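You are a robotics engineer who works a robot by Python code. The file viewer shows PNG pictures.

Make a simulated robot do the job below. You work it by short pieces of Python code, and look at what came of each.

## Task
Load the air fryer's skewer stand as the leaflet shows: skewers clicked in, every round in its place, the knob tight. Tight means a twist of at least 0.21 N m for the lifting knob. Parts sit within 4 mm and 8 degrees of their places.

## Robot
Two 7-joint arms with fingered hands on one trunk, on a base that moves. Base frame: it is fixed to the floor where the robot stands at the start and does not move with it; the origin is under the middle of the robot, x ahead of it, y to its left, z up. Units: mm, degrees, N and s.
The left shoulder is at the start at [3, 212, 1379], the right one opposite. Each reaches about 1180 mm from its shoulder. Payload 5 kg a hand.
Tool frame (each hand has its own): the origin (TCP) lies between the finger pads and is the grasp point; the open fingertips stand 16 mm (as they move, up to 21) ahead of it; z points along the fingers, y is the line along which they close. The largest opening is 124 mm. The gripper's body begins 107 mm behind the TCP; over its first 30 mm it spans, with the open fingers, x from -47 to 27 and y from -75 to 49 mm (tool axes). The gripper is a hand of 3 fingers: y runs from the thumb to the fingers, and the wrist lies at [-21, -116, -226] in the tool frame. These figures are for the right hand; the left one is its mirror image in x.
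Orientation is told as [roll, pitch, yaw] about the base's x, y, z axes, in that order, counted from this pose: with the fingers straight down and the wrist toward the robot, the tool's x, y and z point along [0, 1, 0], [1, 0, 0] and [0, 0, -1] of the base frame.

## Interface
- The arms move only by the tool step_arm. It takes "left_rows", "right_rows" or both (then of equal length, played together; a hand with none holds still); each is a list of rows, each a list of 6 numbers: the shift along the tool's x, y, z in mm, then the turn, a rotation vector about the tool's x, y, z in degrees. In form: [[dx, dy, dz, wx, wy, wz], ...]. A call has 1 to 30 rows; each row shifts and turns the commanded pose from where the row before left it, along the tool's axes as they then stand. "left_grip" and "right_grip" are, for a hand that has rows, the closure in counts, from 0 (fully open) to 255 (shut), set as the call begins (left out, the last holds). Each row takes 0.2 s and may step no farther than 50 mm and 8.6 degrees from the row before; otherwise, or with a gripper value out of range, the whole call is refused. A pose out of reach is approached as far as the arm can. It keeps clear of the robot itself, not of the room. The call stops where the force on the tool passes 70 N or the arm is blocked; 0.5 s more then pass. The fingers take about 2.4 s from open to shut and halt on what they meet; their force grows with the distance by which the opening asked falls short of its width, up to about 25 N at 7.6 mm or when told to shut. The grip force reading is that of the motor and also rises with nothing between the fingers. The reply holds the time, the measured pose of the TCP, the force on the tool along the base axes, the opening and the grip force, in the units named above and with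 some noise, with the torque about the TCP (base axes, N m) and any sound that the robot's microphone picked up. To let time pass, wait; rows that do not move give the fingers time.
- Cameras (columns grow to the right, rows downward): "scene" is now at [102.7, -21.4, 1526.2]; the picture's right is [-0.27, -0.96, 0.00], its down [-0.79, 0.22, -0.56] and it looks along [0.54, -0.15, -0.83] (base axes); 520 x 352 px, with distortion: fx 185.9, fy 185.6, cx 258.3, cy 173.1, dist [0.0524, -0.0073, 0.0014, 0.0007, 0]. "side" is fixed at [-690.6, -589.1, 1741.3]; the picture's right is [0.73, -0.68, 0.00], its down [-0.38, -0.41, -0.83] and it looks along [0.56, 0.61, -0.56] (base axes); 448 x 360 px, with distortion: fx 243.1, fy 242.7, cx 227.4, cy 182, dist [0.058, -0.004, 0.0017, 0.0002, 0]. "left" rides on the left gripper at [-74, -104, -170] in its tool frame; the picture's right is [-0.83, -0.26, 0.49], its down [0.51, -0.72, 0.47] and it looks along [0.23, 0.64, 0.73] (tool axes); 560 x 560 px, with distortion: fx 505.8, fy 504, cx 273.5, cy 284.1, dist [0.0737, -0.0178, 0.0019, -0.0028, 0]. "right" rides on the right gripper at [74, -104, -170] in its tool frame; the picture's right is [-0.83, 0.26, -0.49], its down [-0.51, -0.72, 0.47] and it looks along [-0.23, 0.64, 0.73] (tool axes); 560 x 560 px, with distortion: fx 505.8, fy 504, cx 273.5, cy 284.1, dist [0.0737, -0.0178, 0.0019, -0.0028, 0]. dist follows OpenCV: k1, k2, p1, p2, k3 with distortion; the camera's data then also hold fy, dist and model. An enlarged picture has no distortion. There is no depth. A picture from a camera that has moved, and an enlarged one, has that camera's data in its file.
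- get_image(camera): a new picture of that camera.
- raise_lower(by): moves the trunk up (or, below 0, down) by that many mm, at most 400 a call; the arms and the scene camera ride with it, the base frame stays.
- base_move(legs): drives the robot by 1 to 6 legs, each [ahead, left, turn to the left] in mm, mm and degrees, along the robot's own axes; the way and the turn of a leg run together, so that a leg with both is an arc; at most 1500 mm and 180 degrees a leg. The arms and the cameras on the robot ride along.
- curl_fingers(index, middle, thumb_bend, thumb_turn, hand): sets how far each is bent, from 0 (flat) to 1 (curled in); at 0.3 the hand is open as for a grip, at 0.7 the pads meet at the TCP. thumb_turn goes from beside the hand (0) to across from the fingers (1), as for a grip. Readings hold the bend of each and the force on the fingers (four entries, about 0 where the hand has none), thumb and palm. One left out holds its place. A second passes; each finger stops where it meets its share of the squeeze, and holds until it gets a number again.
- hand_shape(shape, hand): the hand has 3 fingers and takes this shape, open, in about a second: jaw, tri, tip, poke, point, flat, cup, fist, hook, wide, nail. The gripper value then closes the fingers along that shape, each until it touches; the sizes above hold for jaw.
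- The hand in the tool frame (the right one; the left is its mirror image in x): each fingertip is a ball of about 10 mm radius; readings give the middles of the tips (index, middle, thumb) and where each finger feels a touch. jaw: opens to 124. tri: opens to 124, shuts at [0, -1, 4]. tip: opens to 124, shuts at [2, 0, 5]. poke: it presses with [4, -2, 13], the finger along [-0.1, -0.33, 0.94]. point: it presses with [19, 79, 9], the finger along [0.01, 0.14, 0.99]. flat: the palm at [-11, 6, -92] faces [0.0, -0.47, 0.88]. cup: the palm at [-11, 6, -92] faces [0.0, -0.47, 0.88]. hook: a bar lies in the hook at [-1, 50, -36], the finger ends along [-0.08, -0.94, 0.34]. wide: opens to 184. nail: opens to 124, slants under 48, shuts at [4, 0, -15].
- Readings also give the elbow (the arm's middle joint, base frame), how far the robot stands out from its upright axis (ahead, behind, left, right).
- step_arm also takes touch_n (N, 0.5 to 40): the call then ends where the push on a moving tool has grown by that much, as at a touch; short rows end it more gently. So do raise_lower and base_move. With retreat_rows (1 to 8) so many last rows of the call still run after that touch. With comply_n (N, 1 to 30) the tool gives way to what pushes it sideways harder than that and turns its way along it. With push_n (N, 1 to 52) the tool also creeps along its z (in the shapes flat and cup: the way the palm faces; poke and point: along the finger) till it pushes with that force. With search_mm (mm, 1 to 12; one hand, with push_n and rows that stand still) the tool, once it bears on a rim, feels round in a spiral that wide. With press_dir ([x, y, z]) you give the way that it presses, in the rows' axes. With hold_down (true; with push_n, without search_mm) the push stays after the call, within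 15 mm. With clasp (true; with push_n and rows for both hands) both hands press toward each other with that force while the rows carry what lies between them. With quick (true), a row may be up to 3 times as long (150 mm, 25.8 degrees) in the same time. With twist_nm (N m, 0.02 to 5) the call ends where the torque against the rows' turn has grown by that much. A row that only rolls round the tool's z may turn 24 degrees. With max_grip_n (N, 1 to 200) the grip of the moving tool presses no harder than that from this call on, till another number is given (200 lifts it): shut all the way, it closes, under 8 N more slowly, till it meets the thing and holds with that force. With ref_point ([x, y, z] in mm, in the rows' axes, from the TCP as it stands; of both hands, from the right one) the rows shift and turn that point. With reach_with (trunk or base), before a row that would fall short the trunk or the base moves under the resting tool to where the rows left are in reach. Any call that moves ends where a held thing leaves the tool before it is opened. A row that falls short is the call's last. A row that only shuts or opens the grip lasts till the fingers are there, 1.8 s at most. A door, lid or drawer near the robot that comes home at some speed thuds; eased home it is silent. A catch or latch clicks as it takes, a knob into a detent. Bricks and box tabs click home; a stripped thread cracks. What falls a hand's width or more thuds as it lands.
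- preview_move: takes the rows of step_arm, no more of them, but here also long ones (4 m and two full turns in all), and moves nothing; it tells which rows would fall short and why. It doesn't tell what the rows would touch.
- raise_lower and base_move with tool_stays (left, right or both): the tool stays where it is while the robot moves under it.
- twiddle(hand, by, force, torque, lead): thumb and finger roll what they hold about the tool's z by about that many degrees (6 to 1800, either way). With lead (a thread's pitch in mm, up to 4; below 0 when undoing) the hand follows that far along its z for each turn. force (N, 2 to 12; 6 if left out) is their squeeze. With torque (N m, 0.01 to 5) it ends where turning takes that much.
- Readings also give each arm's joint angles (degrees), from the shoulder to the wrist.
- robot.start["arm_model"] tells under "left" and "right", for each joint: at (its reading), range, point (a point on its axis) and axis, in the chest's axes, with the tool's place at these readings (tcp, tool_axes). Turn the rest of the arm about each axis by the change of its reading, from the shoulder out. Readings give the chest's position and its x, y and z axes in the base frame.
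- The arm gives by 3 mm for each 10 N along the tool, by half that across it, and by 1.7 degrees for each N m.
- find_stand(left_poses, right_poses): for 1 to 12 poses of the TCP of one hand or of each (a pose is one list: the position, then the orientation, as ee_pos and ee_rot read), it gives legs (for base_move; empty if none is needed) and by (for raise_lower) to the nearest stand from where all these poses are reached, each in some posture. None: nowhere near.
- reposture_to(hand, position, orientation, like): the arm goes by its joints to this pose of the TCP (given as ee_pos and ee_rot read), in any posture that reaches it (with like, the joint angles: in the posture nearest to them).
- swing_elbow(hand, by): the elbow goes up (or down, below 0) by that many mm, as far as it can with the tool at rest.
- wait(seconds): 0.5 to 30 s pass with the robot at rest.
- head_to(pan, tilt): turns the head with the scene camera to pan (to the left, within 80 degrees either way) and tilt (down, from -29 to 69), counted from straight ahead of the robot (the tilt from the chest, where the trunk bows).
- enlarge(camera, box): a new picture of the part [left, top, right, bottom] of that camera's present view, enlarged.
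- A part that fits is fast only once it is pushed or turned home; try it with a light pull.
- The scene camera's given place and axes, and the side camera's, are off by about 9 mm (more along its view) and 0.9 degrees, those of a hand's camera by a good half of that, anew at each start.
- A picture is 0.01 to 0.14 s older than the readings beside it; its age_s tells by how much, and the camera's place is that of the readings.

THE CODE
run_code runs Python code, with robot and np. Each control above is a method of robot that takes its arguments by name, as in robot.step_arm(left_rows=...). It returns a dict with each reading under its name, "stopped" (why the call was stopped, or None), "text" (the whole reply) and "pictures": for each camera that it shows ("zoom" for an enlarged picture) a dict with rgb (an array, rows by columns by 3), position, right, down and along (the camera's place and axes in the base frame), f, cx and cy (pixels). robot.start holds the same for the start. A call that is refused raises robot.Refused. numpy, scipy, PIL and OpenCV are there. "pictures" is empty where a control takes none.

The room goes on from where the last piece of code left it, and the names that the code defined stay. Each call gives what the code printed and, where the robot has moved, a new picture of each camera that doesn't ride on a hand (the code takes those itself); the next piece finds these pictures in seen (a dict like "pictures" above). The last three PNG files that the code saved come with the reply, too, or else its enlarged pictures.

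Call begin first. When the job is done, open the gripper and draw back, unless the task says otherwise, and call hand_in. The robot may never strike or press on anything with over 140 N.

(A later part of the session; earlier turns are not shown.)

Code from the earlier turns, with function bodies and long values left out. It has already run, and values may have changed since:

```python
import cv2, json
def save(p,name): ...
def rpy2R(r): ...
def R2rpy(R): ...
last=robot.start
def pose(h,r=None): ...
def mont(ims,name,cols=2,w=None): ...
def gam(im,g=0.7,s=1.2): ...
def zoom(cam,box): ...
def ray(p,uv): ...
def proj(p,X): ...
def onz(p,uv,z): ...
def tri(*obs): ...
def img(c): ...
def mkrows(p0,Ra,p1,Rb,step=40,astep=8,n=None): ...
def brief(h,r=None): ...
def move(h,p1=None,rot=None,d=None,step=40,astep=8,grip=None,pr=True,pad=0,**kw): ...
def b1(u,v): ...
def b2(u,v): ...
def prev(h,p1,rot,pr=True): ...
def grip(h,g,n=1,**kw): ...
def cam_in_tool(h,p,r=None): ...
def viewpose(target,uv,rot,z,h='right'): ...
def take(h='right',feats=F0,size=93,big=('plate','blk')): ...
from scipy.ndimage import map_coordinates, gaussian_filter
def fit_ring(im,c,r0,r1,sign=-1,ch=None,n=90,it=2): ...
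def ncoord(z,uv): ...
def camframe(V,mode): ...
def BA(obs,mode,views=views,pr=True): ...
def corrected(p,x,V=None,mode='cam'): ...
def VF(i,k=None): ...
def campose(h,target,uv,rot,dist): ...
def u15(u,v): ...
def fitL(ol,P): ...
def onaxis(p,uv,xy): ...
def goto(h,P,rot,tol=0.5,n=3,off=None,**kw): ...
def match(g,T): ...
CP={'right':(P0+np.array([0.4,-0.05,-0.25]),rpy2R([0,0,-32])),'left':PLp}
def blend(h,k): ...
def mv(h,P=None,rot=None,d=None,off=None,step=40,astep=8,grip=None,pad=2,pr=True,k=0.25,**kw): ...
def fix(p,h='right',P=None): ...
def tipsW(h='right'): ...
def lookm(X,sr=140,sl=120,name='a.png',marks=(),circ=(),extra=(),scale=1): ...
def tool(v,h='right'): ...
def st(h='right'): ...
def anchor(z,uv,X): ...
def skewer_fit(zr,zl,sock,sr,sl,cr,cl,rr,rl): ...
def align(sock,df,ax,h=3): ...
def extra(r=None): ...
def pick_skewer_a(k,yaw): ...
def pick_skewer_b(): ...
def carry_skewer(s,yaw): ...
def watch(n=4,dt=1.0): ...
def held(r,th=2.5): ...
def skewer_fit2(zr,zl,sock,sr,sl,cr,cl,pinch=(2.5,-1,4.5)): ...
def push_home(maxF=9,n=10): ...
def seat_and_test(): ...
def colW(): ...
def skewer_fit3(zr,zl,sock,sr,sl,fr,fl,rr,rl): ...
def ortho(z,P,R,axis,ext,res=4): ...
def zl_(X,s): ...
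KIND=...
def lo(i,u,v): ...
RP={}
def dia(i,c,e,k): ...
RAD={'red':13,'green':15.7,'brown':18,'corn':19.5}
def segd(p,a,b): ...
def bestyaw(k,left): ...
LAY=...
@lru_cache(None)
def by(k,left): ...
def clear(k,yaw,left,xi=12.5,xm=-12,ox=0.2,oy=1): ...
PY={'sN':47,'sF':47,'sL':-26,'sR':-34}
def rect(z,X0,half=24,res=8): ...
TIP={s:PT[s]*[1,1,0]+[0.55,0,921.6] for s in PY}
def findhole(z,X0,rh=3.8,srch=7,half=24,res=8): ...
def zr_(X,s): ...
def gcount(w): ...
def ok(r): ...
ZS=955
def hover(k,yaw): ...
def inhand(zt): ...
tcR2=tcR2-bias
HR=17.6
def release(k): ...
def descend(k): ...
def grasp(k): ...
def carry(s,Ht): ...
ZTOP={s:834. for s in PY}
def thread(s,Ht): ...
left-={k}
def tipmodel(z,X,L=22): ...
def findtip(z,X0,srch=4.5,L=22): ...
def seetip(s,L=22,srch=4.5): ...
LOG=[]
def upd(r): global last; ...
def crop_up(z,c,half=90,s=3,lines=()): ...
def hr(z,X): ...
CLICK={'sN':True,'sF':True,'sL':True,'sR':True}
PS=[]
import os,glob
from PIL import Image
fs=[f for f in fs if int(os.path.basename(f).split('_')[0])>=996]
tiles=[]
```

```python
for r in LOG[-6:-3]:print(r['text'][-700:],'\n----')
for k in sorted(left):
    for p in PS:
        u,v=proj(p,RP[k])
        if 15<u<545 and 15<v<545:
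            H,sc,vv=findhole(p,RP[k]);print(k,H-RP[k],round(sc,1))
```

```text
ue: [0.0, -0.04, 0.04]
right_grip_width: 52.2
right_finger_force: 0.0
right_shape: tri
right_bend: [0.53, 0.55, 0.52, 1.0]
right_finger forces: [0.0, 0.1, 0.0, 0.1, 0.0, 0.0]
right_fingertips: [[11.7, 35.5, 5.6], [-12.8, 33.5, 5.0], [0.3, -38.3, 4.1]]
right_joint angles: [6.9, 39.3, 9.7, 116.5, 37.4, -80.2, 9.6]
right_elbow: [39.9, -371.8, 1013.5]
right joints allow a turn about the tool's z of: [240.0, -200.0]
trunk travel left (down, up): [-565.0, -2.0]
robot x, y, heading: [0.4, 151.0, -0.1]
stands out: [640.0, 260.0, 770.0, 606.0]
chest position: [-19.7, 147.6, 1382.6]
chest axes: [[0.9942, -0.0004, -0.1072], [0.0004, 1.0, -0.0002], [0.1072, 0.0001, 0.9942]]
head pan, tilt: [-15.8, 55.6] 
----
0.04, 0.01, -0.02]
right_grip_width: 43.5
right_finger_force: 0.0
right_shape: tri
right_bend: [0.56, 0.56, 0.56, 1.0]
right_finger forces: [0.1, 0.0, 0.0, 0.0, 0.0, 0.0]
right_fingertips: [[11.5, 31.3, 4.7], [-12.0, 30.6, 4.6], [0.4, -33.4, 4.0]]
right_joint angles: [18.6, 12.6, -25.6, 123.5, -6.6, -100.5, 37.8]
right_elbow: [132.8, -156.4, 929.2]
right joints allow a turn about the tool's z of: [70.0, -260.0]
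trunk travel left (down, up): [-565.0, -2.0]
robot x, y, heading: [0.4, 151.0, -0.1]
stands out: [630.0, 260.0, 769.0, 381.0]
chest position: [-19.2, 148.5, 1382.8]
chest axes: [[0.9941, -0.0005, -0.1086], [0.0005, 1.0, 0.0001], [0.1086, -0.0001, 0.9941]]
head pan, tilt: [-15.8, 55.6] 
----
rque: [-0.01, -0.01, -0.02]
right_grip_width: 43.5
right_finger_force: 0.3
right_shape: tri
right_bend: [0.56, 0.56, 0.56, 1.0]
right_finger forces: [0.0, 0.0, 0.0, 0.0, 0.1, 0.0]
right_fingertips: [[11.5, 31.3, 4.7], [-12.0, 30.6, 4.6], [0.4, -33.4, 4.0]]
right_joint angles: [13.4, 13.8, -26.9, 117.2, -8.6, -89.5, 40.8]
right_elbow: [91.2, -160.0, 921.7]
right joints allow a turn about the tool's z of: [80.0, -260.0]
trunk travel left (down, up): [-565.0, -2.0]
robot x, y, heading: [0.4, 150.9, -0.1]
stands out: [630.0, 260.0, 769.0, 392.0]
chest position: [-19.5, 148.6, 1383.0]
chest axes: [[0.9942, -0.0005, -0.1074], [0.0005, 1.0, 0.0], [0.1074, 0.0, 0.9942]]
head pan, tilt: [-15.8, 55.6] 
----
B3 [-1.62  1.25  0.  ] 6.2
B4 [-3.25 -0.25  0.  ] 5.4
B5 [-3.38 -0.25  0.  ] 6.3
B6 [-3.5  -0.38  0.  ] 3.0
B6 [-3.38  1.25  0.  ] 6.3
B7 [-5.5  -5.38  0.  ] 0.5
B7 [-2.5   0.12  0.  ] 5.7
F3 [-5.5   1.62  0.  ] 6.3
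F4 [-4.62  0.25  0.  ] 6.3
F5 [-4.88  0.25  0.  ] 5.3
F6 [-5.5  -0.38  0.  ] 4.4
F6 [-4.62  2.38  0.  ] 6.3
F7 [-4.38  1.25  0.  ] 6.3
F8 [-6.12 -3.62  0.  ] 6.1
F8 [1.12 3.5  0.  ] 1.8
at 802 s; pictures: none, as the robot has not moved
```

```python
for k in ('B4','B5','B6','B7','F3','F4','F5','F6','F7'):RP[k]=RP[k]+[-2.5,0.5,0]
RP['B3']=RP['B3']+[-0.5,1,0];RP['F8']=RP['F8']+[-3,-2,0]
def clear(k,yaw,rem):
    R=RAD[KIND[k]]+3.5+10;a=np.radians(yaw);ey=np.array([np.cos(a),np.sin(a)]);ex=np.array([-ey[1],ey[0]])
    c=RP[k][:2];pts=[c-(R+1.5)*ey,c+(R-1)*ey+11.7*ex,c+(R-1)*ey-12*ex]
    return min([20]+[np.linalg.norm(q-RP[j][:2])-RAD[KIND[j]]-11 for q in pts for j in rem if j!=k])
def choose(kind,rem):
    best=None
    for k in rem:
        if KIND[k]!=kind:continue
        pref=-10 if RP[k][1]<0 else 5
        for yaw in range(-40,46,3):
            c=clear(k,yaw,rem);sc=min(c,8)-0.02*abs(yaw-pref)+0.002*RP[k][0]
            if best is None or sc>best[0]:best=(sc,k,yaw,round(c,1))
    return best[1:]
print(LAY)
ORDER=[('sL',0),('sR',0),('sF',1),('sN',1),('sL',1),('sR',1),('sN',2),('sF',2),('sL',2),('sR',2),('sN',3),('sF',3),('sL',3),('sR',3)]
WANT={'sN':['green','brown','corn','red'],'sR':['corn','green','red','brown'],'sF':['red','corn','brown','green'],'sL':['brown','red','green','corn']}
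rem=set(left)
for s,l in ORDER:
    c=choose(WANT[s][l],rem);print(s,l,WANT[s][l],c);rem.discard(c[0])
```

```text
[{'sN': 'green', 'sR': 'corn', 'sF': 'red', 'sL': 'brown'}, {'sN': 'brown', 'sR': 'green', 'sF': 'corn', 'sL': 'red'}, {'sN': 'corn', 'sR': 'red', 'sF': 'brown', 'sL': 'green'}, {'sN': 'red', 'sR': 'brown', 'sF': 'green', 'sL': 'corn'}]
sL 0 brown ('F7', -10, np.float64(11.2))
sR 0 corn ('F8', -10, 20)
sF 1 corn ('B6', -19, np.float64(9.1))
sN 1 brown ('B5', -16, np.float64(8.7))
sL 1 red ('B7', -10, 20)
sR 1 green ('F6', -10, 20)
sN 2 corn ('B2', 32, np.float64(8.8))
sF 2 brown ('F2', 5, np.float64(19.9))
sL 2 green ('F5', -10, np.float64(18.8))
sR 2 red ('F1', 5, 20)
sN 3 red ('B4', 32, np.float64(8.3))
sF 3 green ('F3', 44, np.float64(5.8))
sL 3 corn ('F4', -19, np.float64(8.3))
sR 3 brown ('B3', 5, 20)
at 802 s; pictures: none, as the robot has not moved
```

```python
def carry2(s,Ht,ZH=985):
    P=CP['right'][0]
    held(mv('right',d=[min(0,555-P[0]),0,ZS-P[2]],step=20,pr=False,pad=0),1.2)
    if P[1]>-200: held(mv('right',[min(P[0],555),-250,ZS+15],[0,0,PY[s]*0.5],step=30,astep=6,pr=False,pad=0),1.2)
    held(mv('right',np.r_[TIP[s][:2],ZH],[0,0,PY[s]],off=[Ht[0],Ht[1],0],step=25,astep=6,pr=False,pad=4),1.2)
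    Ht,v,z=inhand(Ht[2])
    X,sc,vt=seetip(s)
    return Ht,X,sc,v,vt
k='F7';v=hover(k,-10);descend(k);Ht,v1,z=grasp(k)
Ht,X,sc,v2,vt=carry2('sL',Ht)
mont([v,v2,cv2.resize(vt,(384,384)),cv2.resize(gam(img('right')['rgb']),(384,384))],'a.png')
```

```text
F7 brown hole [ 503.15 -150.31  829.  ] shift [1.38 0.25 0.  ] score 3.4 w 43.5
down [502.1, -151.1, 831.0] [-0.05, 0.17, -0.03] [0.1, 0.0, 0.1, 0.0, 0.0, 0.0] None None
board contact at 827.1 [1.5, 0.1, 0.0, 0.0, 0.1, 0.0] [[17.3, 31.5, 15.9], None, None]
grip 27.2 [3.5, 4.9, 0.0, 0.0, 7.7, 0.0] [[7.0, 15.6, 5.0], [-8.0, 15.8, 5.0], [-1.1, -16.6, 3.4]] None
in hand [ 0.2  -0.29 -0.2 ] score 3.7 ff [3.6, 4.8, 0.0, 0.1, 7.7, 0.0] touch [[6.3, 16.2, 4.7], [-7.7, 16.9, 5.2], [-0.2, -17.1, 2.3]]
in hand [-0.17  0.22 -0.2 ] score 5.4 ff [1.9, 5.5, 0.0, 0.0, 7.6, 0.0] touch [[8.0, 15.6, 3.4], [-9.2, 16.7, 3.7], [-1.3, -15.9, 2.6]]
sL tip [ 655.95 -284.62  921.  ] shift [-1.13 -0.73  0.  ] score 4.92
at 822 s; pictures: scene, side, a.png
```

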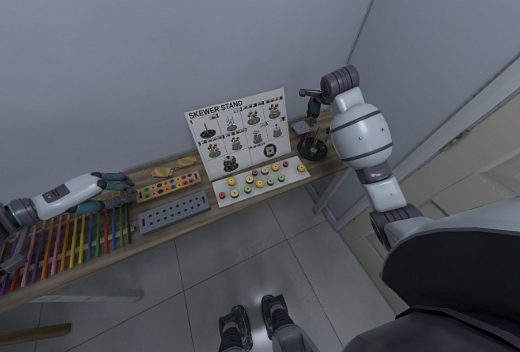

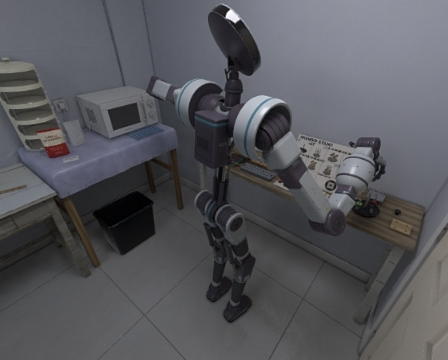

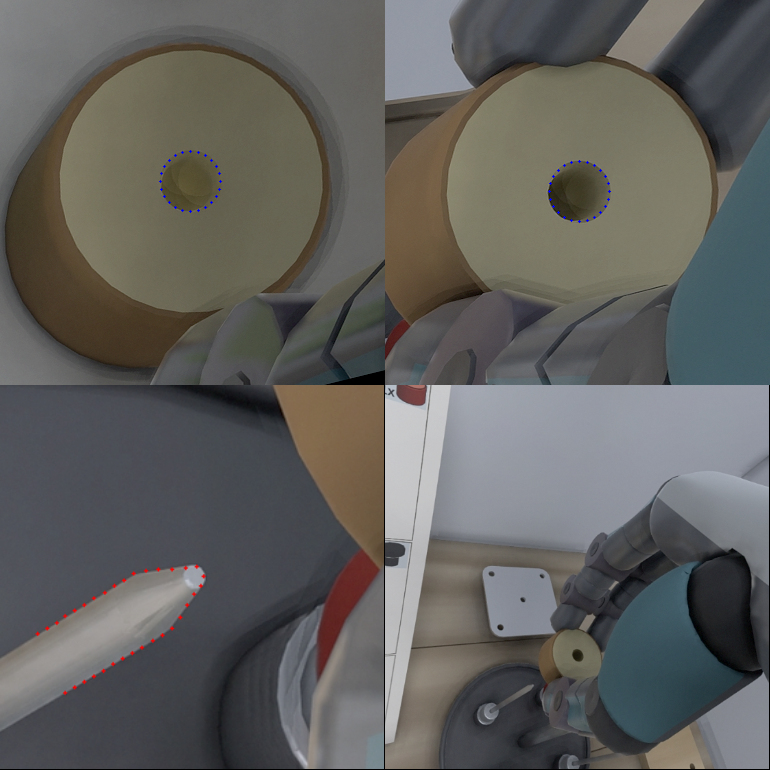

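```python
def note(s,r):
    h=r.get('heard')
    if h:
        for w in str(h).replace(',',' ').split():
            if 'pop' in w:CLICK[s]=False
            if 'snap' in w:CLICK[s]=True
    return r
def relm(s,X):
    P,R=CP['right'];Hh=P+R@Ht;z=zr_(Hh,120)
    T,sc,vt=findtip(z,np.r_[X[:2],921.],L=min(22,max(6,921-Hh[2]+1)),srch=3)
    H,sh,v=findhole(z,Hh,srch=2.5)
    print('rel tip-hole',(T-H)[:2],'tip',T,'hole',H,'scores',round(sc,1),round(sh,1));return T,H,sc,sh,vt,v,z
s='sL'
held(mv('right',X+[0,0,HR+4],off=Ht,step=8,pr=False,pad=3,k=0),1.2)
r=note(s,mv('right',np.r_[X[:2],912],off=Ht,step=2,pr=False,pad=3,touch_n=2.5,k=0));print(r['right_mean force'],r['right_finger forces'],r['stopped'])
T,H,sc,sh,vt,v,z=relm(s,X)
zl=zl_(np.r_[X[:2],900],93)
mont([cv2.resize(vt,(560,560)),cv2.resize(v,(560,560)),gam(z['rgb']),gam(zl['rgb'])],'a.png')
```

```text
[-0.01, 0.13, -0.21] [3.3, 6.3, 0.0, 0.0, 7.5, 0.0] None
rel tip-hole [0.02 1.14] tip [ 656.22 -282.98  921.  ] hole [ 656.2  -284.12  912.  ] scores 4.1 5.0
at 828 s; pictures: scene, side, a.png
```

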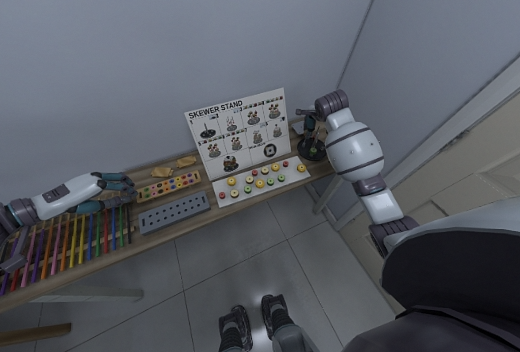

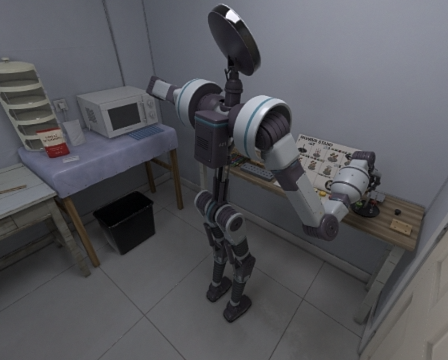

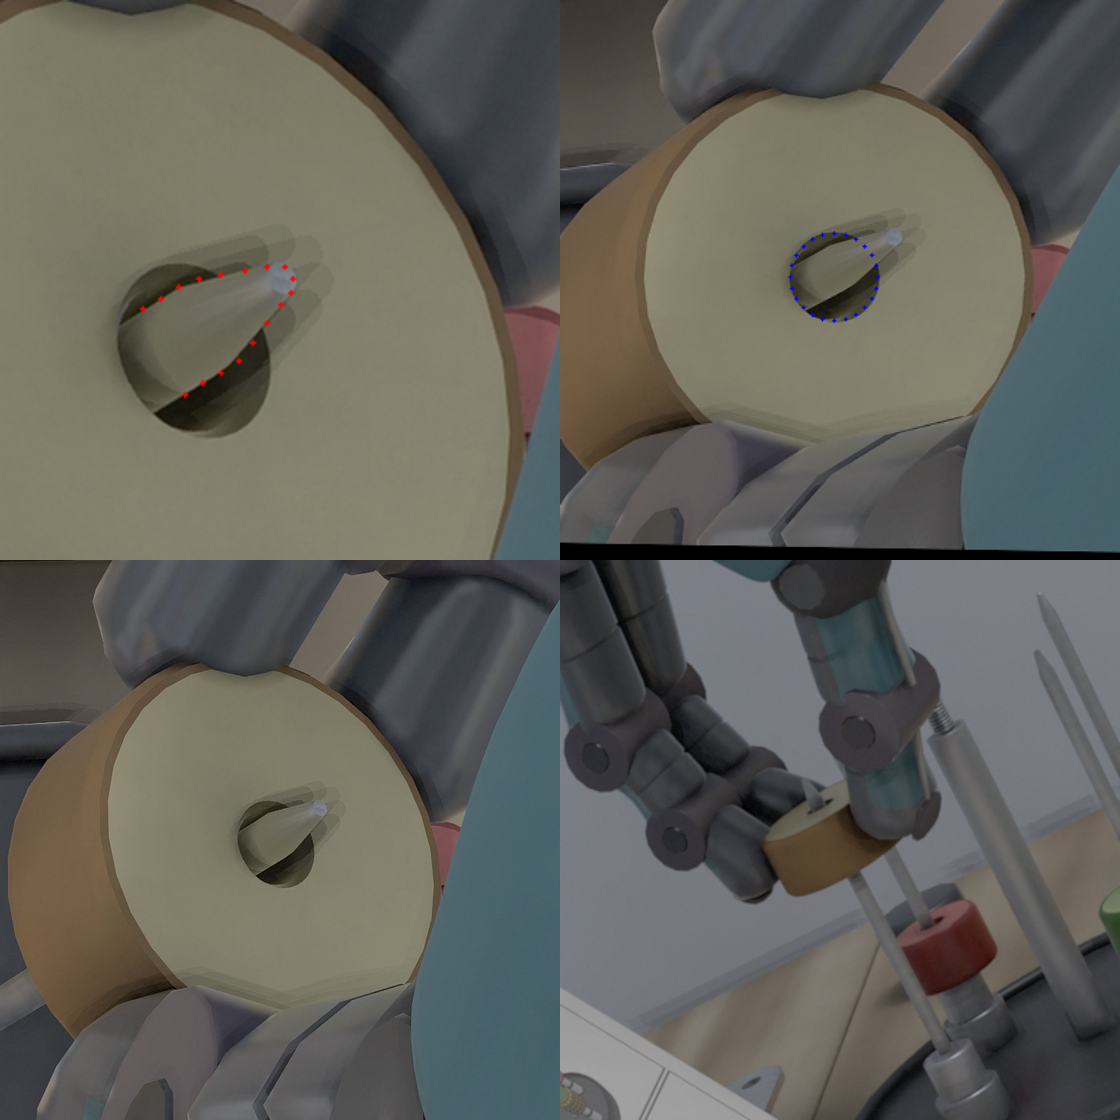

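```python
def slide(s,Ht,fmax=4.5):
    exp=ZTOP[s]+HR;P,R=CP['right'];zh=(P+R@Ht)[2]
    if zh>exp+4:
        r=note(s,mv('right',d=[0,0,exp+4-zh],step=3,pr=False,pad=3,touch_n=2.5,k=0));print('slid',r['right_ee_pos'],r.get('right_mean force'),r['right_finger forces'],r['stopped'])
        ok(r)
    zc=None
    for i in range(14):
        r=note(s,mv('right',d=[0,0,-1.0],k=0,pad=3,pr=False));F=r['right_mean force'][2];zh=(CP['right'][0]+CP['right'][1]@Ht)[2]
        if F>1.2 and zc is None:zc=zh+0.4*F
        if r['stopped'] or (F>1.2 and CLICK[s]) or F>fmax or zh<exp-5:break
    print('seated at',zc and round(zc,1),'expected',round(exp,1),r.get('right_mean force'),r['right_finger forces'],'clicked',CLICK[s])
    ok(r);assert zc is not None and abs(zc-exp)<3.5
    ZTOP[s]=0.5*(zc+exp)
def release2(s,k):
    r=note(s,grip('right',gcount(2*RAD[KIND[k]]+6),n=5));print('open',r['right_grip_width'],r['right_finger forces'],r['right_mean force'],r.get('heard'))
    ok(note(s,mv('right',d=[0,0,22],step=5,pr=False,pad=0,touch_n=3,k=0)))
    ok(note(s,mv('right',d=[0,0,ZS-CP['right'][0][2]],step=12,pr=False,pad=2)))
    left.discard(k);print('clicked',CLICK)
note(s,mv('right',d=[0.25,0.6,-1],k=0,pr=False,pad=0))
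slide(s,Ht)
P,R=CP['right'];z=zr_(P+R@Ht,160);zl=zl_(P+R@Ht,93)
mont([gam(z['rgb']),gam(zl['rgb'])],'a.png')
```

```text
slid [656.4, -283.1, 856.7] [0.0, -0.07, -0.14] [2.5, 5.7, 0.0, 0.0, 7.6, 0.0] None
seated at 850.4 expected 851.6 [0.26, 0.14, 2.07] [2.9, 6.3, 0.0, 0.0, 7.7, 0.0] clicked True
at 839 s; pictures: scene, side, a.png
```

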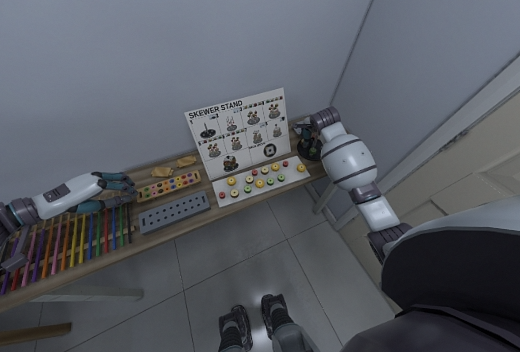

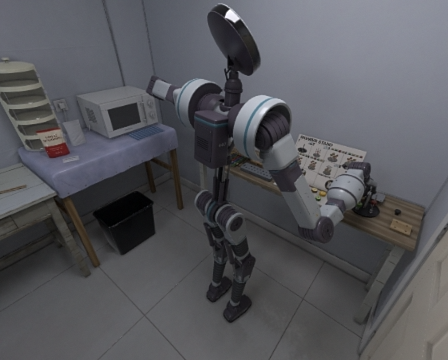

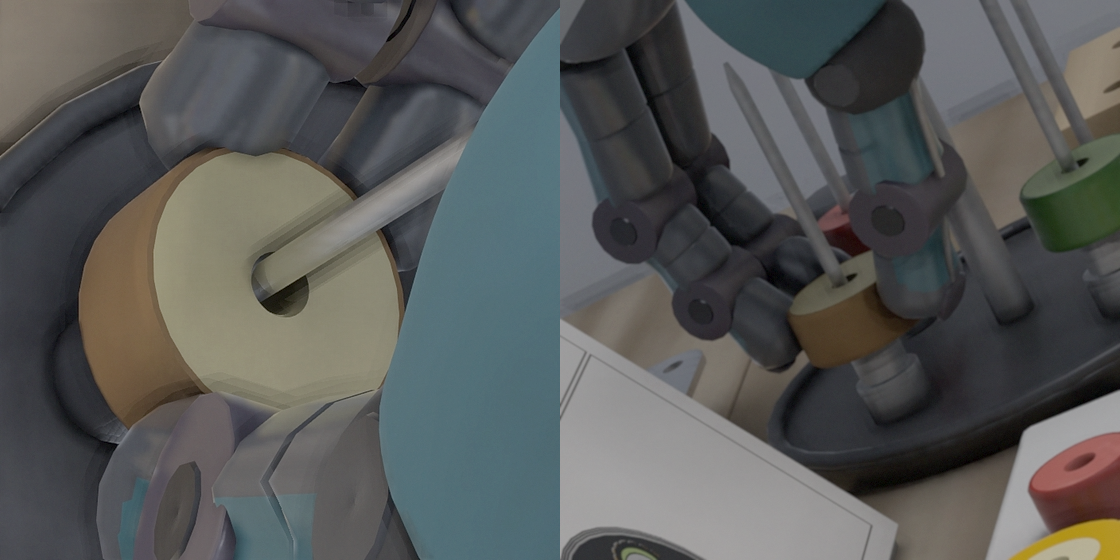

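```python
def shaftlat(z,H,h0=1,h1=14):
    g=gaussian_filter(z['rgb'].astype(float),(0.8,0.8,0));d=H-z['position'];n=np.cross(d,[0,0,1.]);n/=np.linalg.norm(n)
    hs=np.arange(h0,h1,0.4);os_=np.arange(-2.6,2.61,0.05);S=[]
    def smp(Q):
        uv=proj(z,Q);return np.stack([map_coordinates(g[...,c],[uv[:,1],uv[:,0]],order=1,mode='nearest') for c in range(3)],1)
    for o in os_:
        t=0
        for sg in (-1,1):
            Q=H+(o+2*sg)*n+np.outer(hs,[0,0,1.]);t+=np.sqrt(np.minimum(np.abs(smp(Q-0.13*n)-smp(Q+0.13*n)).mean(1),25)).mean()
        S.append(t/2)
    i=int(np.argmax(S));return os_[i],n,S[i]
P,R=CP['right'];H,sh,v=findhole(z,P+R@Ht,srch=2.5);print(H,sh,shaftlat(z,H),shaftlat(z,H,-3,3))
release2('sL','F7')
s='sR';k='F8';v=hover(k,-10);descend(k);Ht,v1,z=grasp(k)
Ht,X,sc,v2,vt=carry2(s,Ht)
mont([v,v2,cv2.resize(vt,(384,384)),cv2.resize(gam(img('right')['rgb']),(384,384))],'a.png')
```

```text
[ 656.57 -283.89  849.6 ] 4.140905775773202 (np.float64(-1.3000000000000047), array([-0.88, -0.47,  0.  ]), np.float64(4.469840647877172)) (np.float64(-1.2500000000000049), array([-0.88, -0.47,  0.  ]), np.float64(4.479905520709511))
open 42.7 [0.0, 0.0, 0.0, 0.0, 0.0, 0.0] [0.21, -0.03, 0.82] None
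clicked {'sN': True, 'sF': True, 'sL': True, 'sR': True}
F8 corn hole [ 526.94 -213.24  829.  ] shift [1.62 2.75 0.  ] score 4.5 w 46.4
down [525.5, -214.7, 830.6] [0.04, -0.16, 0.11] [0.0, 0.0, 0.0, 0.0, 0.0, 0.0] None None
board contact at 827.1 [3.0, 0.0, 0.0, 0.0, 0.1, 0.0] [[17.7, 34.2, 18.0], None, None]
grip 29.8 [1.5, 2.8, 0.1, 0.0, 4.4, 0.0] [[7.9, 15.8, 5.5], [-10.9, 17.4, 5.7], [-0.7, -17.6, 4.2]] None
in hand [-0.7  -0.38 -0.2 ] score 3.9 ff [1.6, 2.8, 0.0, 0.1, 4.4, 0.1] touch [[8.5, 15.5, 4.7], [-11.6, 17.2, 4.7], [-1.1, -17.7, 3.6]]
in hand [-1.39  0.18 -0.2 ] score 5.7 ff [1.8, 4.3, 0.0, 0.0, 6.1, 0.1] touch [[8.2, 15.7, 4.3], [-11.9, 16.7, 4.6], [-2.5, -18.0, 3.1]]
sR tip [ 606.73 -360.78  921.  ] shift [-1.7   1.73  0.  ] score 3.23
at 865 s; pictures: scene, side, a.png
```

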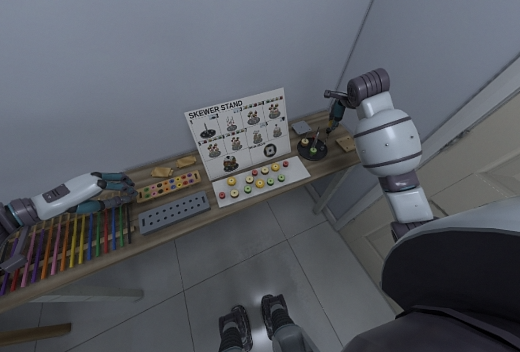

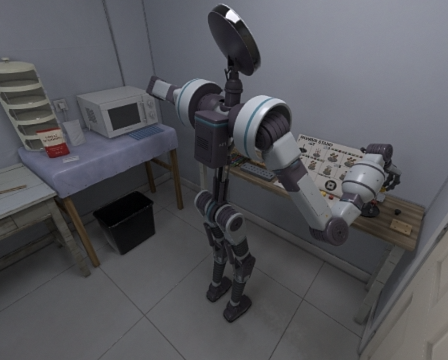

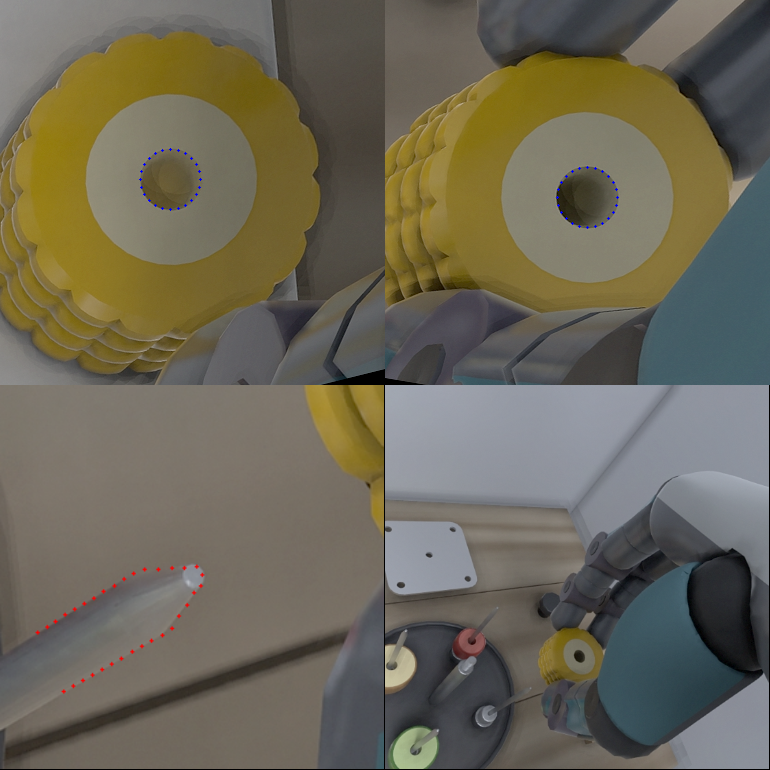

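```python
def vdir():
    P,R=CP['right'];d=-(R@tcR2)[:2];d/=np.linalg.norm(d);return np.r_[d,0]
def neartip(s,X,Ht):
    d=vdir()
    held(mv('right',X+d*26+[0,0,HR+7],off=Ht,step=10,pr=False,pad=4,k=0.1),1.2)
    X2,sc,vt=findtip(zr_(X,93),X,L=22,srch=4.5);print('near tip',X2,'vs',X2-X,'score',round(sc,1),'reading-CP',np.array(last['right_ee_pos'])-CP['right'][0])
    return X2,sc,vt
print(np.array(last['right_ee_pos'])-CP['right'][0],last['right_ee_rot'],R2rpy(CP['right'][1]))
X2,sc,vt=neartip(s,X,Ht)
zl=zl_(X2,93);Xl,scl,vl=findtip(zl,X2,L=22,srch=5);print('left',Xl,scl)
mont([cv2.resize(vt,(560,560)),gam(zl['rgb'])],'a.png')
```

```text
[1.4  0.18 1.42] [0.0, -0.1, -33.9] [  0.    -0.02 -33.98]
near tip [ 607.24 -360.45  921.  ] vs [0.51 0.33 0.  ] score 3.1 reading-CP [0.57 0.26 0.72]
left [ 606.8  -355.52  921.  ] 2.109389894774982
at 867 s; pictures: scene, side, a.png
```

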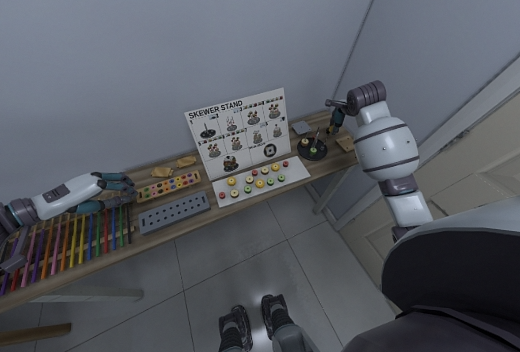

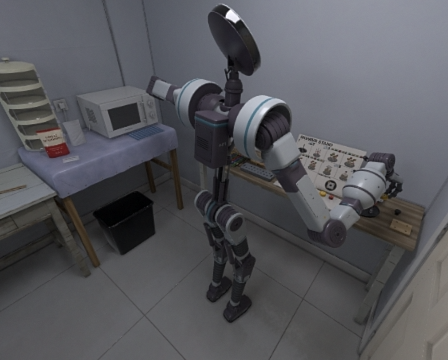

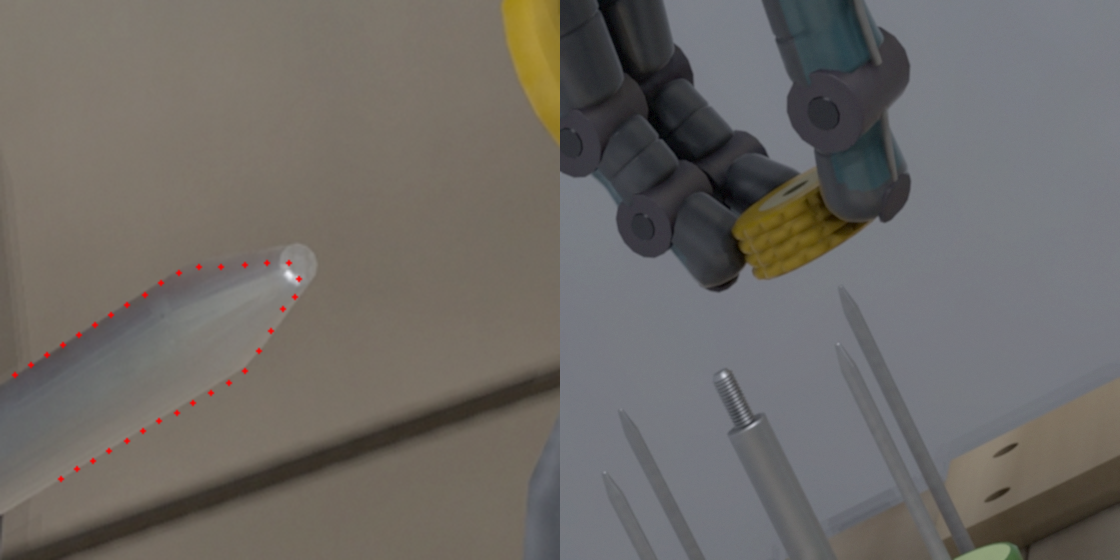

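```python
def relm(s,X,zt=920.3):
    P,R=CP['right'];Hh=P+R@Ht;z=zr_(Hh,120)
    T,sc,vt=findtip(z,np.r_[X[:2],zt],L=min(22,max(6,zt-Hh[2]+1)),srch=3)
    H,sh,v=findhole(z,Hh,srch=2.5);d=vdir()
    print('rel tip-hole',(T-H)[:2],'along',round((T-H)@d,2),'lat',round((T-H)@np.cross(d,[0,0,1]),2),'tip',T,'scores',round(sc,1),round(sh,1),'reading-CP',np.array(last['right_ee_pos'])-P);return T,H,sc,sh,vt,v,z
X=np.array([607.7,-361.6,921])
held(mv('right',X+[0,0,HR+4],off=Ht,step=6,pr=False,pad=3,k=0),1.2)
r=note(s,mv('right',np.r_[X[:2],912],off=Ht,step=2,pr=False,pad=3,touch_n=2.5,k=0));print(r['right_mean force'],r['right_finger forces'],r['stopped'])
T,H,sc,sh,vt,v,z=relm(s,X)
zl=zl_(np.r_[X[:2],900],93)
mont([cv2.resize(vt,(560,560)),gam(zl['rgb'])],'a.png')
```

```text
[-0.04, 0.2, -0.23] [1.4, 2.9, 0.0, 0.0, 3.6, 0.0] None
rel tip-hole [-0.22  0.76] along -0.79 lat -0.05 tip [ 607.23 -360.22  920.3 ] scores 3.9 5.3 reading-CP [ 0.48 -0.05  1.6 ]
at 873 s; pictures: scene, side, a.png
```

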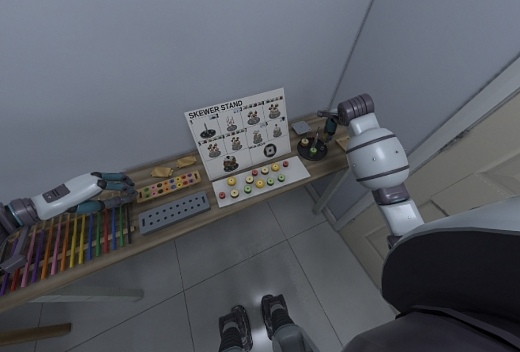

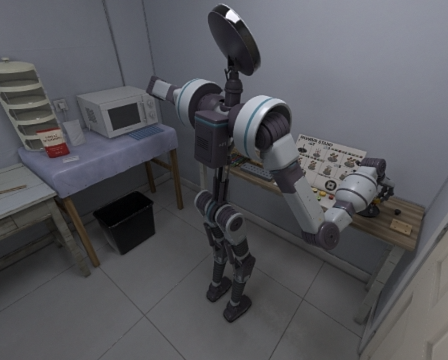

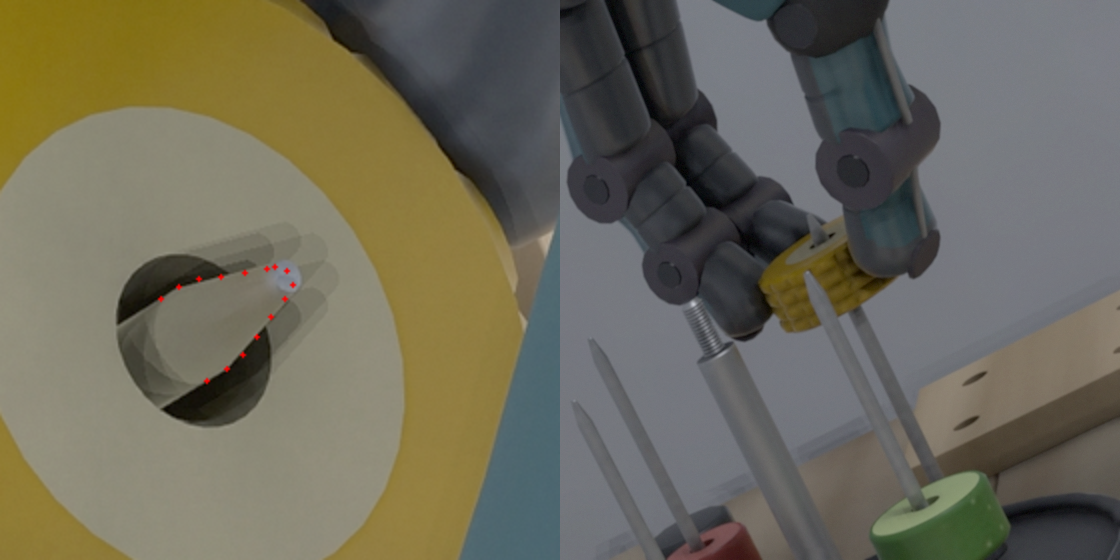

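```python
def latfix(s,Ht,gain=0.9):
    P,R=CP['right'];Hh=P+R@Ht;z=zr_(Hh,120);H,sh,v=findhole(z,Hh,srch=2.5);o,n,sc=shaftlat(z,H,-2,8)
    print('  z',round(Hh[2],1),'lat',round(o,2),'scores',round(sh,1),round(sc,1),'read-CP',np.array(last['right_ee_pos'])-P)
    return (gain*o*n if sh>2.5 and sc>2.2 else np.zeros(3)),z
def slide2(s,Ht):
    exp=ZTOP[s]+HR;c=np.zeros(3);z=None
    while True:
        P,R=CP['right'];zh=(P+R@Ht)[2]
        if zh-exp<26:break
        ok(note(s,mv('right',d=[0,0,-19],step=3.5,pr=False,pad=3,touch_n=2.5,k=0)))
        c,z=latfix(s,Ht)
        if np.linalg.norm(c)>0.2:ok(note(s,mv('right',d=c+[0,0,-1],pr=False,pad=0,k=0)))
    slide(s,Ht)
    c,z=latfix(s,Ht);return z
z=slide2(s,Ht)
zl=zl_(np.r_[X[:2],850],93)
release2(s,k)
mont([gam(z['rgb']),gam(zl['rgb'])],'a.png')
```

```text
z 893.0 lat -0.65 scores 4.6 5.0 read-CP [ 0.68 -0.75  0.3 ]
  z 873.0 lat -0.65 scores 4.5 4.9 read-CP [ 0.42 -0.54  0.1 ]
slid [608.0, -359.8, 854.9] [-0.08, -0.2, -0.14] [1.3, 2.9, 0.0, 0.1, 3.7, 0.0] None
seated at 851.1 expected 851.6 [-0.24, -0.12, 1.35] [1.4, 3.1, 0.0, 0.0, 3.7, 0.0] clicked True
  z 850.6 lat -0.2 scores 4.8 5.0 read-CP [-0.33 -0.04 -0.3 ]
open 43.2 [0.0, 0.1, 0.0, 0.0, 0.1, 0.0] [0.03, -0.1, 0.31] None
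clicked {'sN': True, 'sF': True, 'sL': True, 'sR': True}
at 891 s; pictures: scene, side, a.png
```

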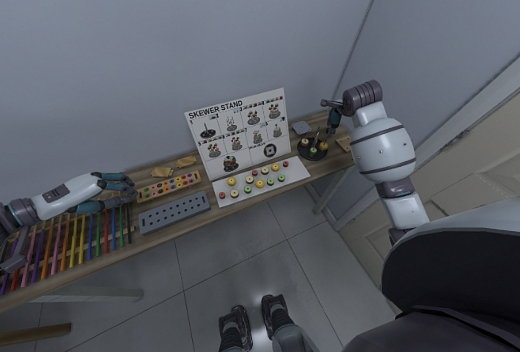

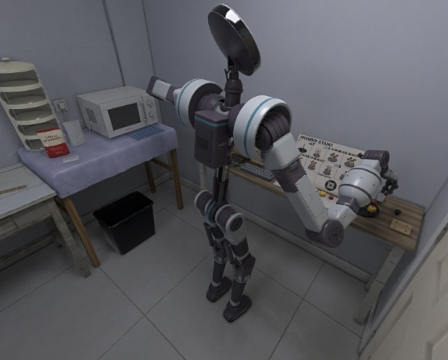

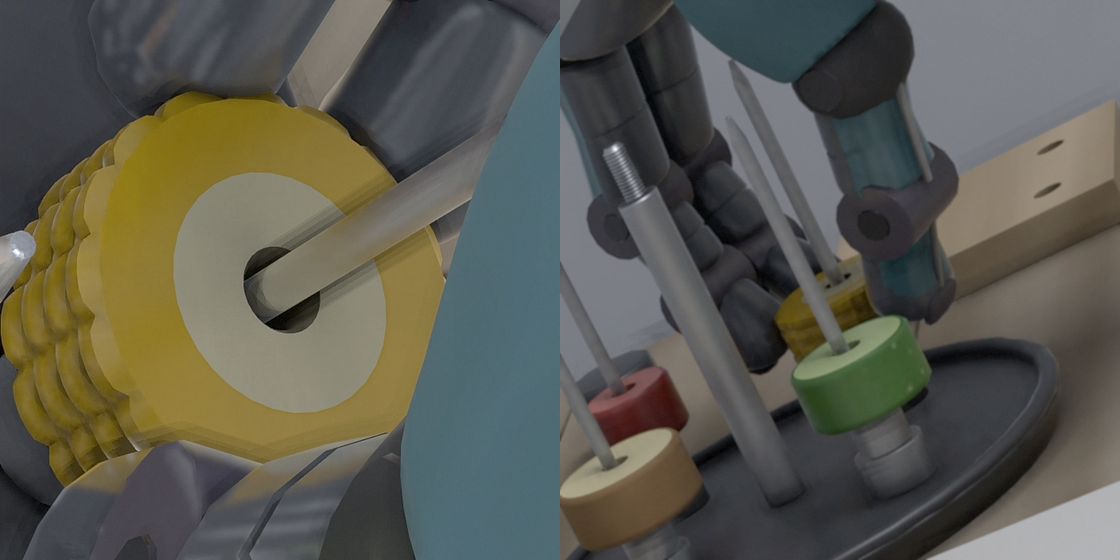

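```python
TIP['sR']=np.array([608.0,-362.0,921]);TIP['sL']=np.array([656.6,-283.9,921])
def carry3(s,Ht):
    P=CP['right'][0]
    held(mv('right',d=[min(0,555-P[0]),0,ZS-P[2]],step=20,pr=False,pad=0),1.2)
    if P[1]>-200: held(mv('right',[min(P[0],555),-250,ZS+5],[0,0,PY[s]*0.5],step=30,astep=6,pr=False,pad=0),1.2)
    Rn=rpy2R([0,0,PY[s]]);d=-(Rn@tcR2);d[2]=0;d/=np.linalg.norm(d)
    held(mv('right',np.r_[(TIP[s]+26*d)[:2],ZS],[0,0,PY[s]],off=[Ht[0],Ht[1],0],step=25,astep=6,pr=False,pad=2),1.2)
    X2,sc,vt=neartip(s,TIP[s],Ht)
    Ht,v,z=inhand(Ht[2])
    return Ht,X2,sc,v,vt
def threadon(s,X2,sc):
    d=vdir();assert sc>2.4 and np.linalg.norm(X2-TIP[s])<3.2,'tip differs'
    X=0.6*(X2+0.4*d)+0.4*TIP[s];n=np.cross(d,[0,0,1]);X=X+((X2-X)@n)*n
    held(mv('right',X+[0,0,HR+4],off=Ht,step=6,pr=False,pad=3,k=0),1.2)
    r=note(s,mv('right',np.r_[X[:2],912],off=Ht,step=2,pr=False,pad=3,touch_n=2.5,k=0));print('threaded',r['right_mean force'],r['right_finger forces'],r['stopped']);ok(r)
    T,H,sc,sh,vt,v,z=relm(s,X)
    e=T-H;e[2]=0;dz=last['right_ee_pos'][2]-CP['right'][0][2]
    c=(e@n)*n+0.6*(e@d+0.2+0.35*dz)*d
    if sc>2.5 and sh>2.5 and np.linalg.norm(c)<2.2: ok(note(s,mv('right',d=c+[0,0,-1],pr=False,pad=0,k=0)))
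    return vt
s='sF';k='B6';v=hover(k,-19);descend(k);Ht,v1,z=grasp(k)
Ht,X2,sc,v2,vt=carry3(s,Ht)
mont([v,v2,cv2.resize(vt,(384,384))],'a.png')
vt2=threadon(s,X2,sc);zl=zl_(np.r_[X2[:2],900],93)
mont([v,v2,cv2.resize(vt,(384,384)),cv2.resize(vt2,(384,384))],'a.png');mont([gam(zl['rgb'])],'b.png')
```

```text
B6 corn hole [565.1  -99.84 829.  ] shift [ 1.25 -0.5   0.  ] score 4.2 w 43.2
down [562.7, -99.2, 830.8] [-0.08, -0.16, -0.23] [0.0, 0.0, 0.0, 0.1, 0.0, 0.0] None None
board contact at 827.1 [0.0, 0.0, 0.1, 0.1, 1.8, 0.0] [None, None, [5.3, -37.7, 16.5]]
grip 31.3 [3.8, 3.2, 0.1, 0.0, 7.0, 0.0] [[9.9, 18.5, 5.4], [-8.4, 17.3, 3.7], [0.9, -18.1, 3.1]] None
in hand [-0.04 -0.12 -0.2 ] score 4.8 ff [3.9, 3.2, 0.0, 0.0, 7.1, 0.0] touch [[8.4, 17.9, 4.5], [-9.3, 17.6, 3.9], [1.5, -18.3, 3.1]]
near tip [ 671.87 -347.24  921.  ] vs [-0.52  0.23  0.  ] score 2.7 reading-CP [ 0.02 -0.21 -0.72]
in hand [ 0.29 -0.61 -0.2 ] score 5.8 ff [4.0, 3.7, 0.0, 0.0, 6.5, 0.0] touch [[9.0, 18.0, 4.6], [-8.5, 16.5, 3.7], [1.3, -18.2, 3.3]]
threaded [-0.12, 0.1, -0.7] [4.0, 3.7, 0.1, 0.0, 6.6, 0.1] None
rel tip-hole [0.57 0.39] along 0.63 lat -0.27 tip [ 673.11 -346.65  920.3 ] scores 4.1 5.4 reading-CP [-1.02  0.21 -0.5 ]
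at 922 s; pictures: scene, side, a.png, b.png
```

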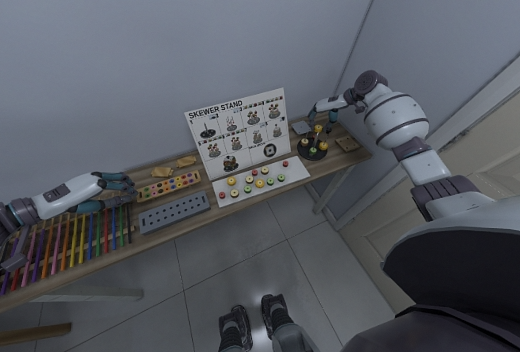

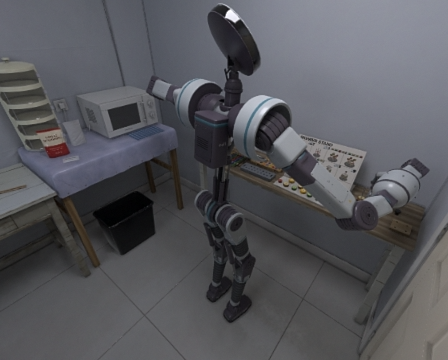

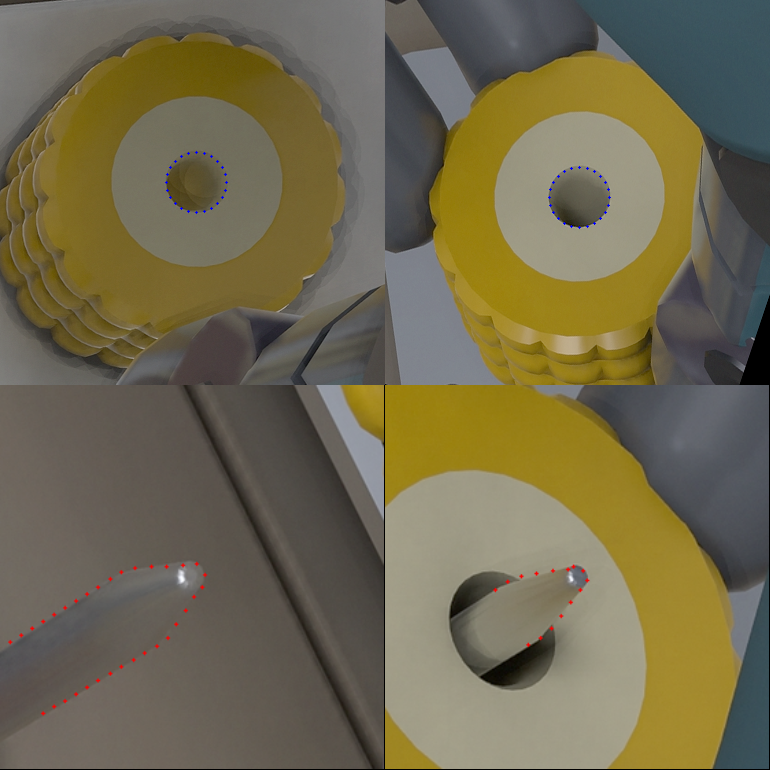

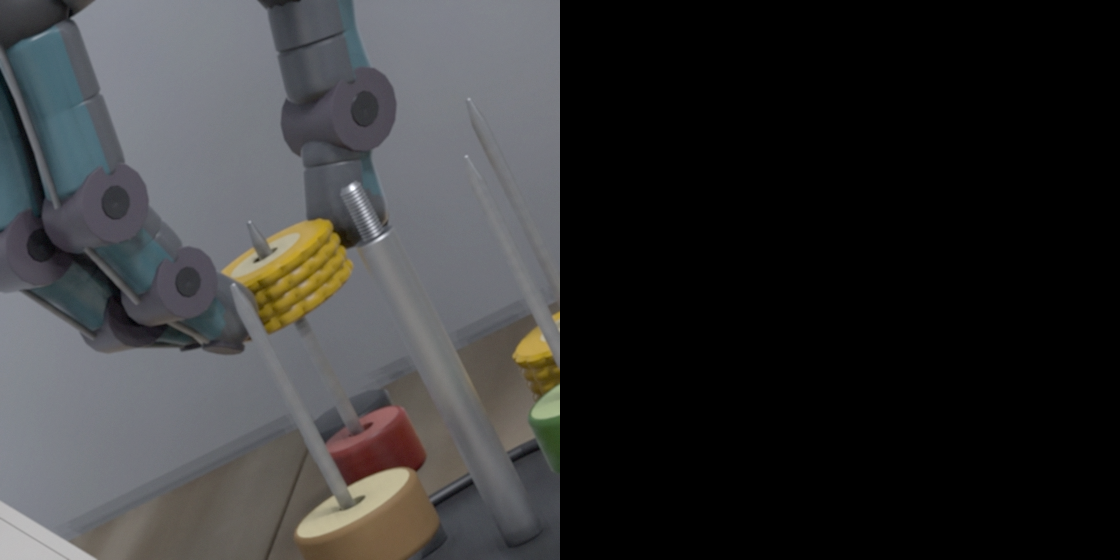

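```python
P,R=CP['right'];Hh=P+R@Ht;zl=zl_(Hh,93);u,v_=proj(zl,Hh);print(Hh,u,v_,zl['position'],np.linalg.norm(zl['position']-Hh),last['right_ee_pos'])
a=crop_up(zl,(int(u),int(v_)),70,4,[np.r_[TIP[s][:2],h] for h in np.arange(880,921.1,1)])
z=zr_(Hh,120)
mont([a,gam(z['rgb'])],'a.png')
```

```text
[ 672.63 -346.82  911.  ] 286.4689340843605 279.66473827320124 [ 307.67  532.24 1105.65] 971.5064761312763 [671.9, -348.2, 910.5]
at 922 s; pictures: a.png
```

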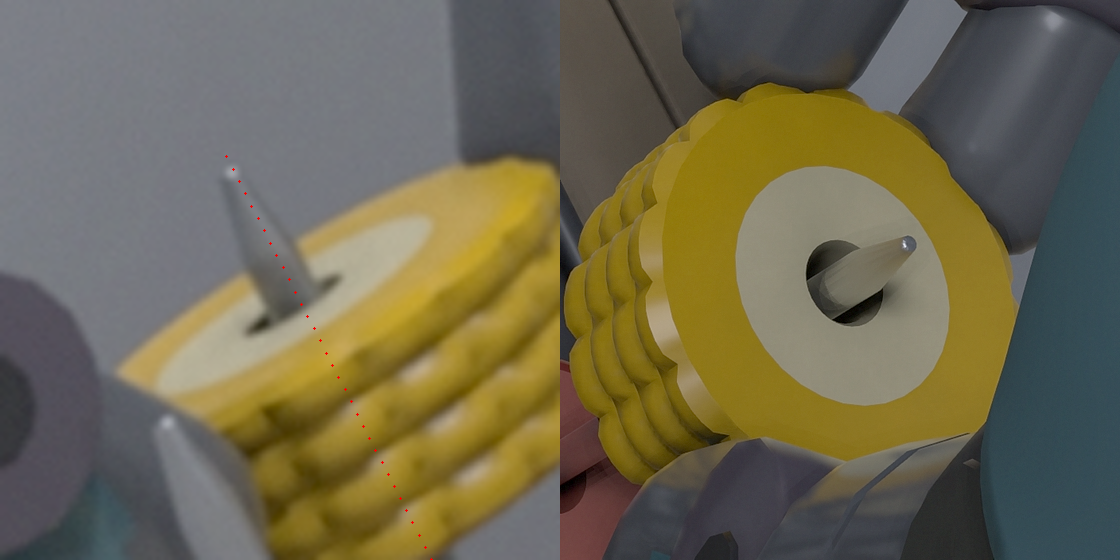

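```python
from scipy.optimize import least_squares
def edgepts(z,H,r0,dr=1.6,nang=72):
    g=gaussian_filter(z['rgb'].astype(float),(0.8,0.8,0));out=[];rs=np.arange(r0-dr,r0+dr,0.04)
    for t in np.linspace(0,2*np.pi,nang,endpoint=False):
        e=np.array([np.cos(t),np.sin(t),0]);uv=proj(z,H+np.outer(rs,e))
        if uv.min()<2 or uv.max()>557:continue
        c=np.stack([map_coordinates(g[...,i],[uv[:,1],uv[:,0]],order=1) for i in range(3)],1)
        d=np.abs(c[6:]-c[:-6]).sum(1);i=d.argmax()
        if d[i]>14:out.append(uv[i+3])
    return np.array(out)
def fitcirc(z,uv,H,r0):
    rays=np.array([onz(z,q,H[2])-z['position'] for q in uv])
    def res(x):
        n=np.array([x[2],x[3],1.]);C=H+[x[0],x[1],0];t=((C-z['position'])@n)/(rays@n)
        return np.linalg.norm(z['position']+rays*t[:,None]-C,axis=1)-x[4]
    o=least_squares(res,[0,0,0,0,r0],loss='cauchy',f_scale=0.06);rr=res(o.x)
    return o.x,(np.abs(rr)<0.12).sum(),len(rr)
H,sh,v=findhole(z,Hh,srch=2.5);uv=edgepts(z,H,10.6);x,ni,n=fitcirc(z,uv,H,10.6);print(x[:2],np.degrees(x[2:4]),x[4],ni,n)
uv=edgepts(z,H,3.8,0.7);x,ni,n=fitcirc(z,uv,H,3.8);print(x[:2],np.degrees(x[2:4]),x[4],ni,n)
uv=edgepts(zl,onz(zl,(u-70+294.5/4,v_-70+305/4),Hh[2]),10.6,1.0);print(len(uv))
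print(R2rpy(R),last['right_ee_rot'])
```

```text
[-0.11  0.27] [0.56 1.68] 10.676097482047597 72 72
[-0.11  0.27] [0.5  1.56] 3.854517098726486 58 62
16
[ 0.1  -0.03 46.97] [0.2, -0.1, 46.9]
at 922 s; pictures: none, as the robot has not moved
```

```python
Hl=Hh+(lambda a:a)(np.zeros(3))
u0,v0=u,v_
uvh=np.array([int(u)-70+294.5/4-0.5,int(v_)-70+305/4-0.5])
# point on that ray at the distance of the round
o_=onz(zl,uvh,Hh[2])-zl['position'];o_/=np.linalg.norm(o_);Hl=zl['position']+o_*np.linalg.norm(Hh-zl['position']);print(Hl)
c=[Hl+r0*np.array([np.cos(t),np.sin(t),0])+[0,0,h] for t in np.linspace(0,6.283,60) for r0,h in((10.7,0),(19,-17.6))]
a=crop_up(zl,(int(u),int(v_)+10),93,5,c)
Image.fromarray(a).save('a.png')
```

```text
[ 672.43 -346.51  909.24]
at 922 s; pictures: a.png
```

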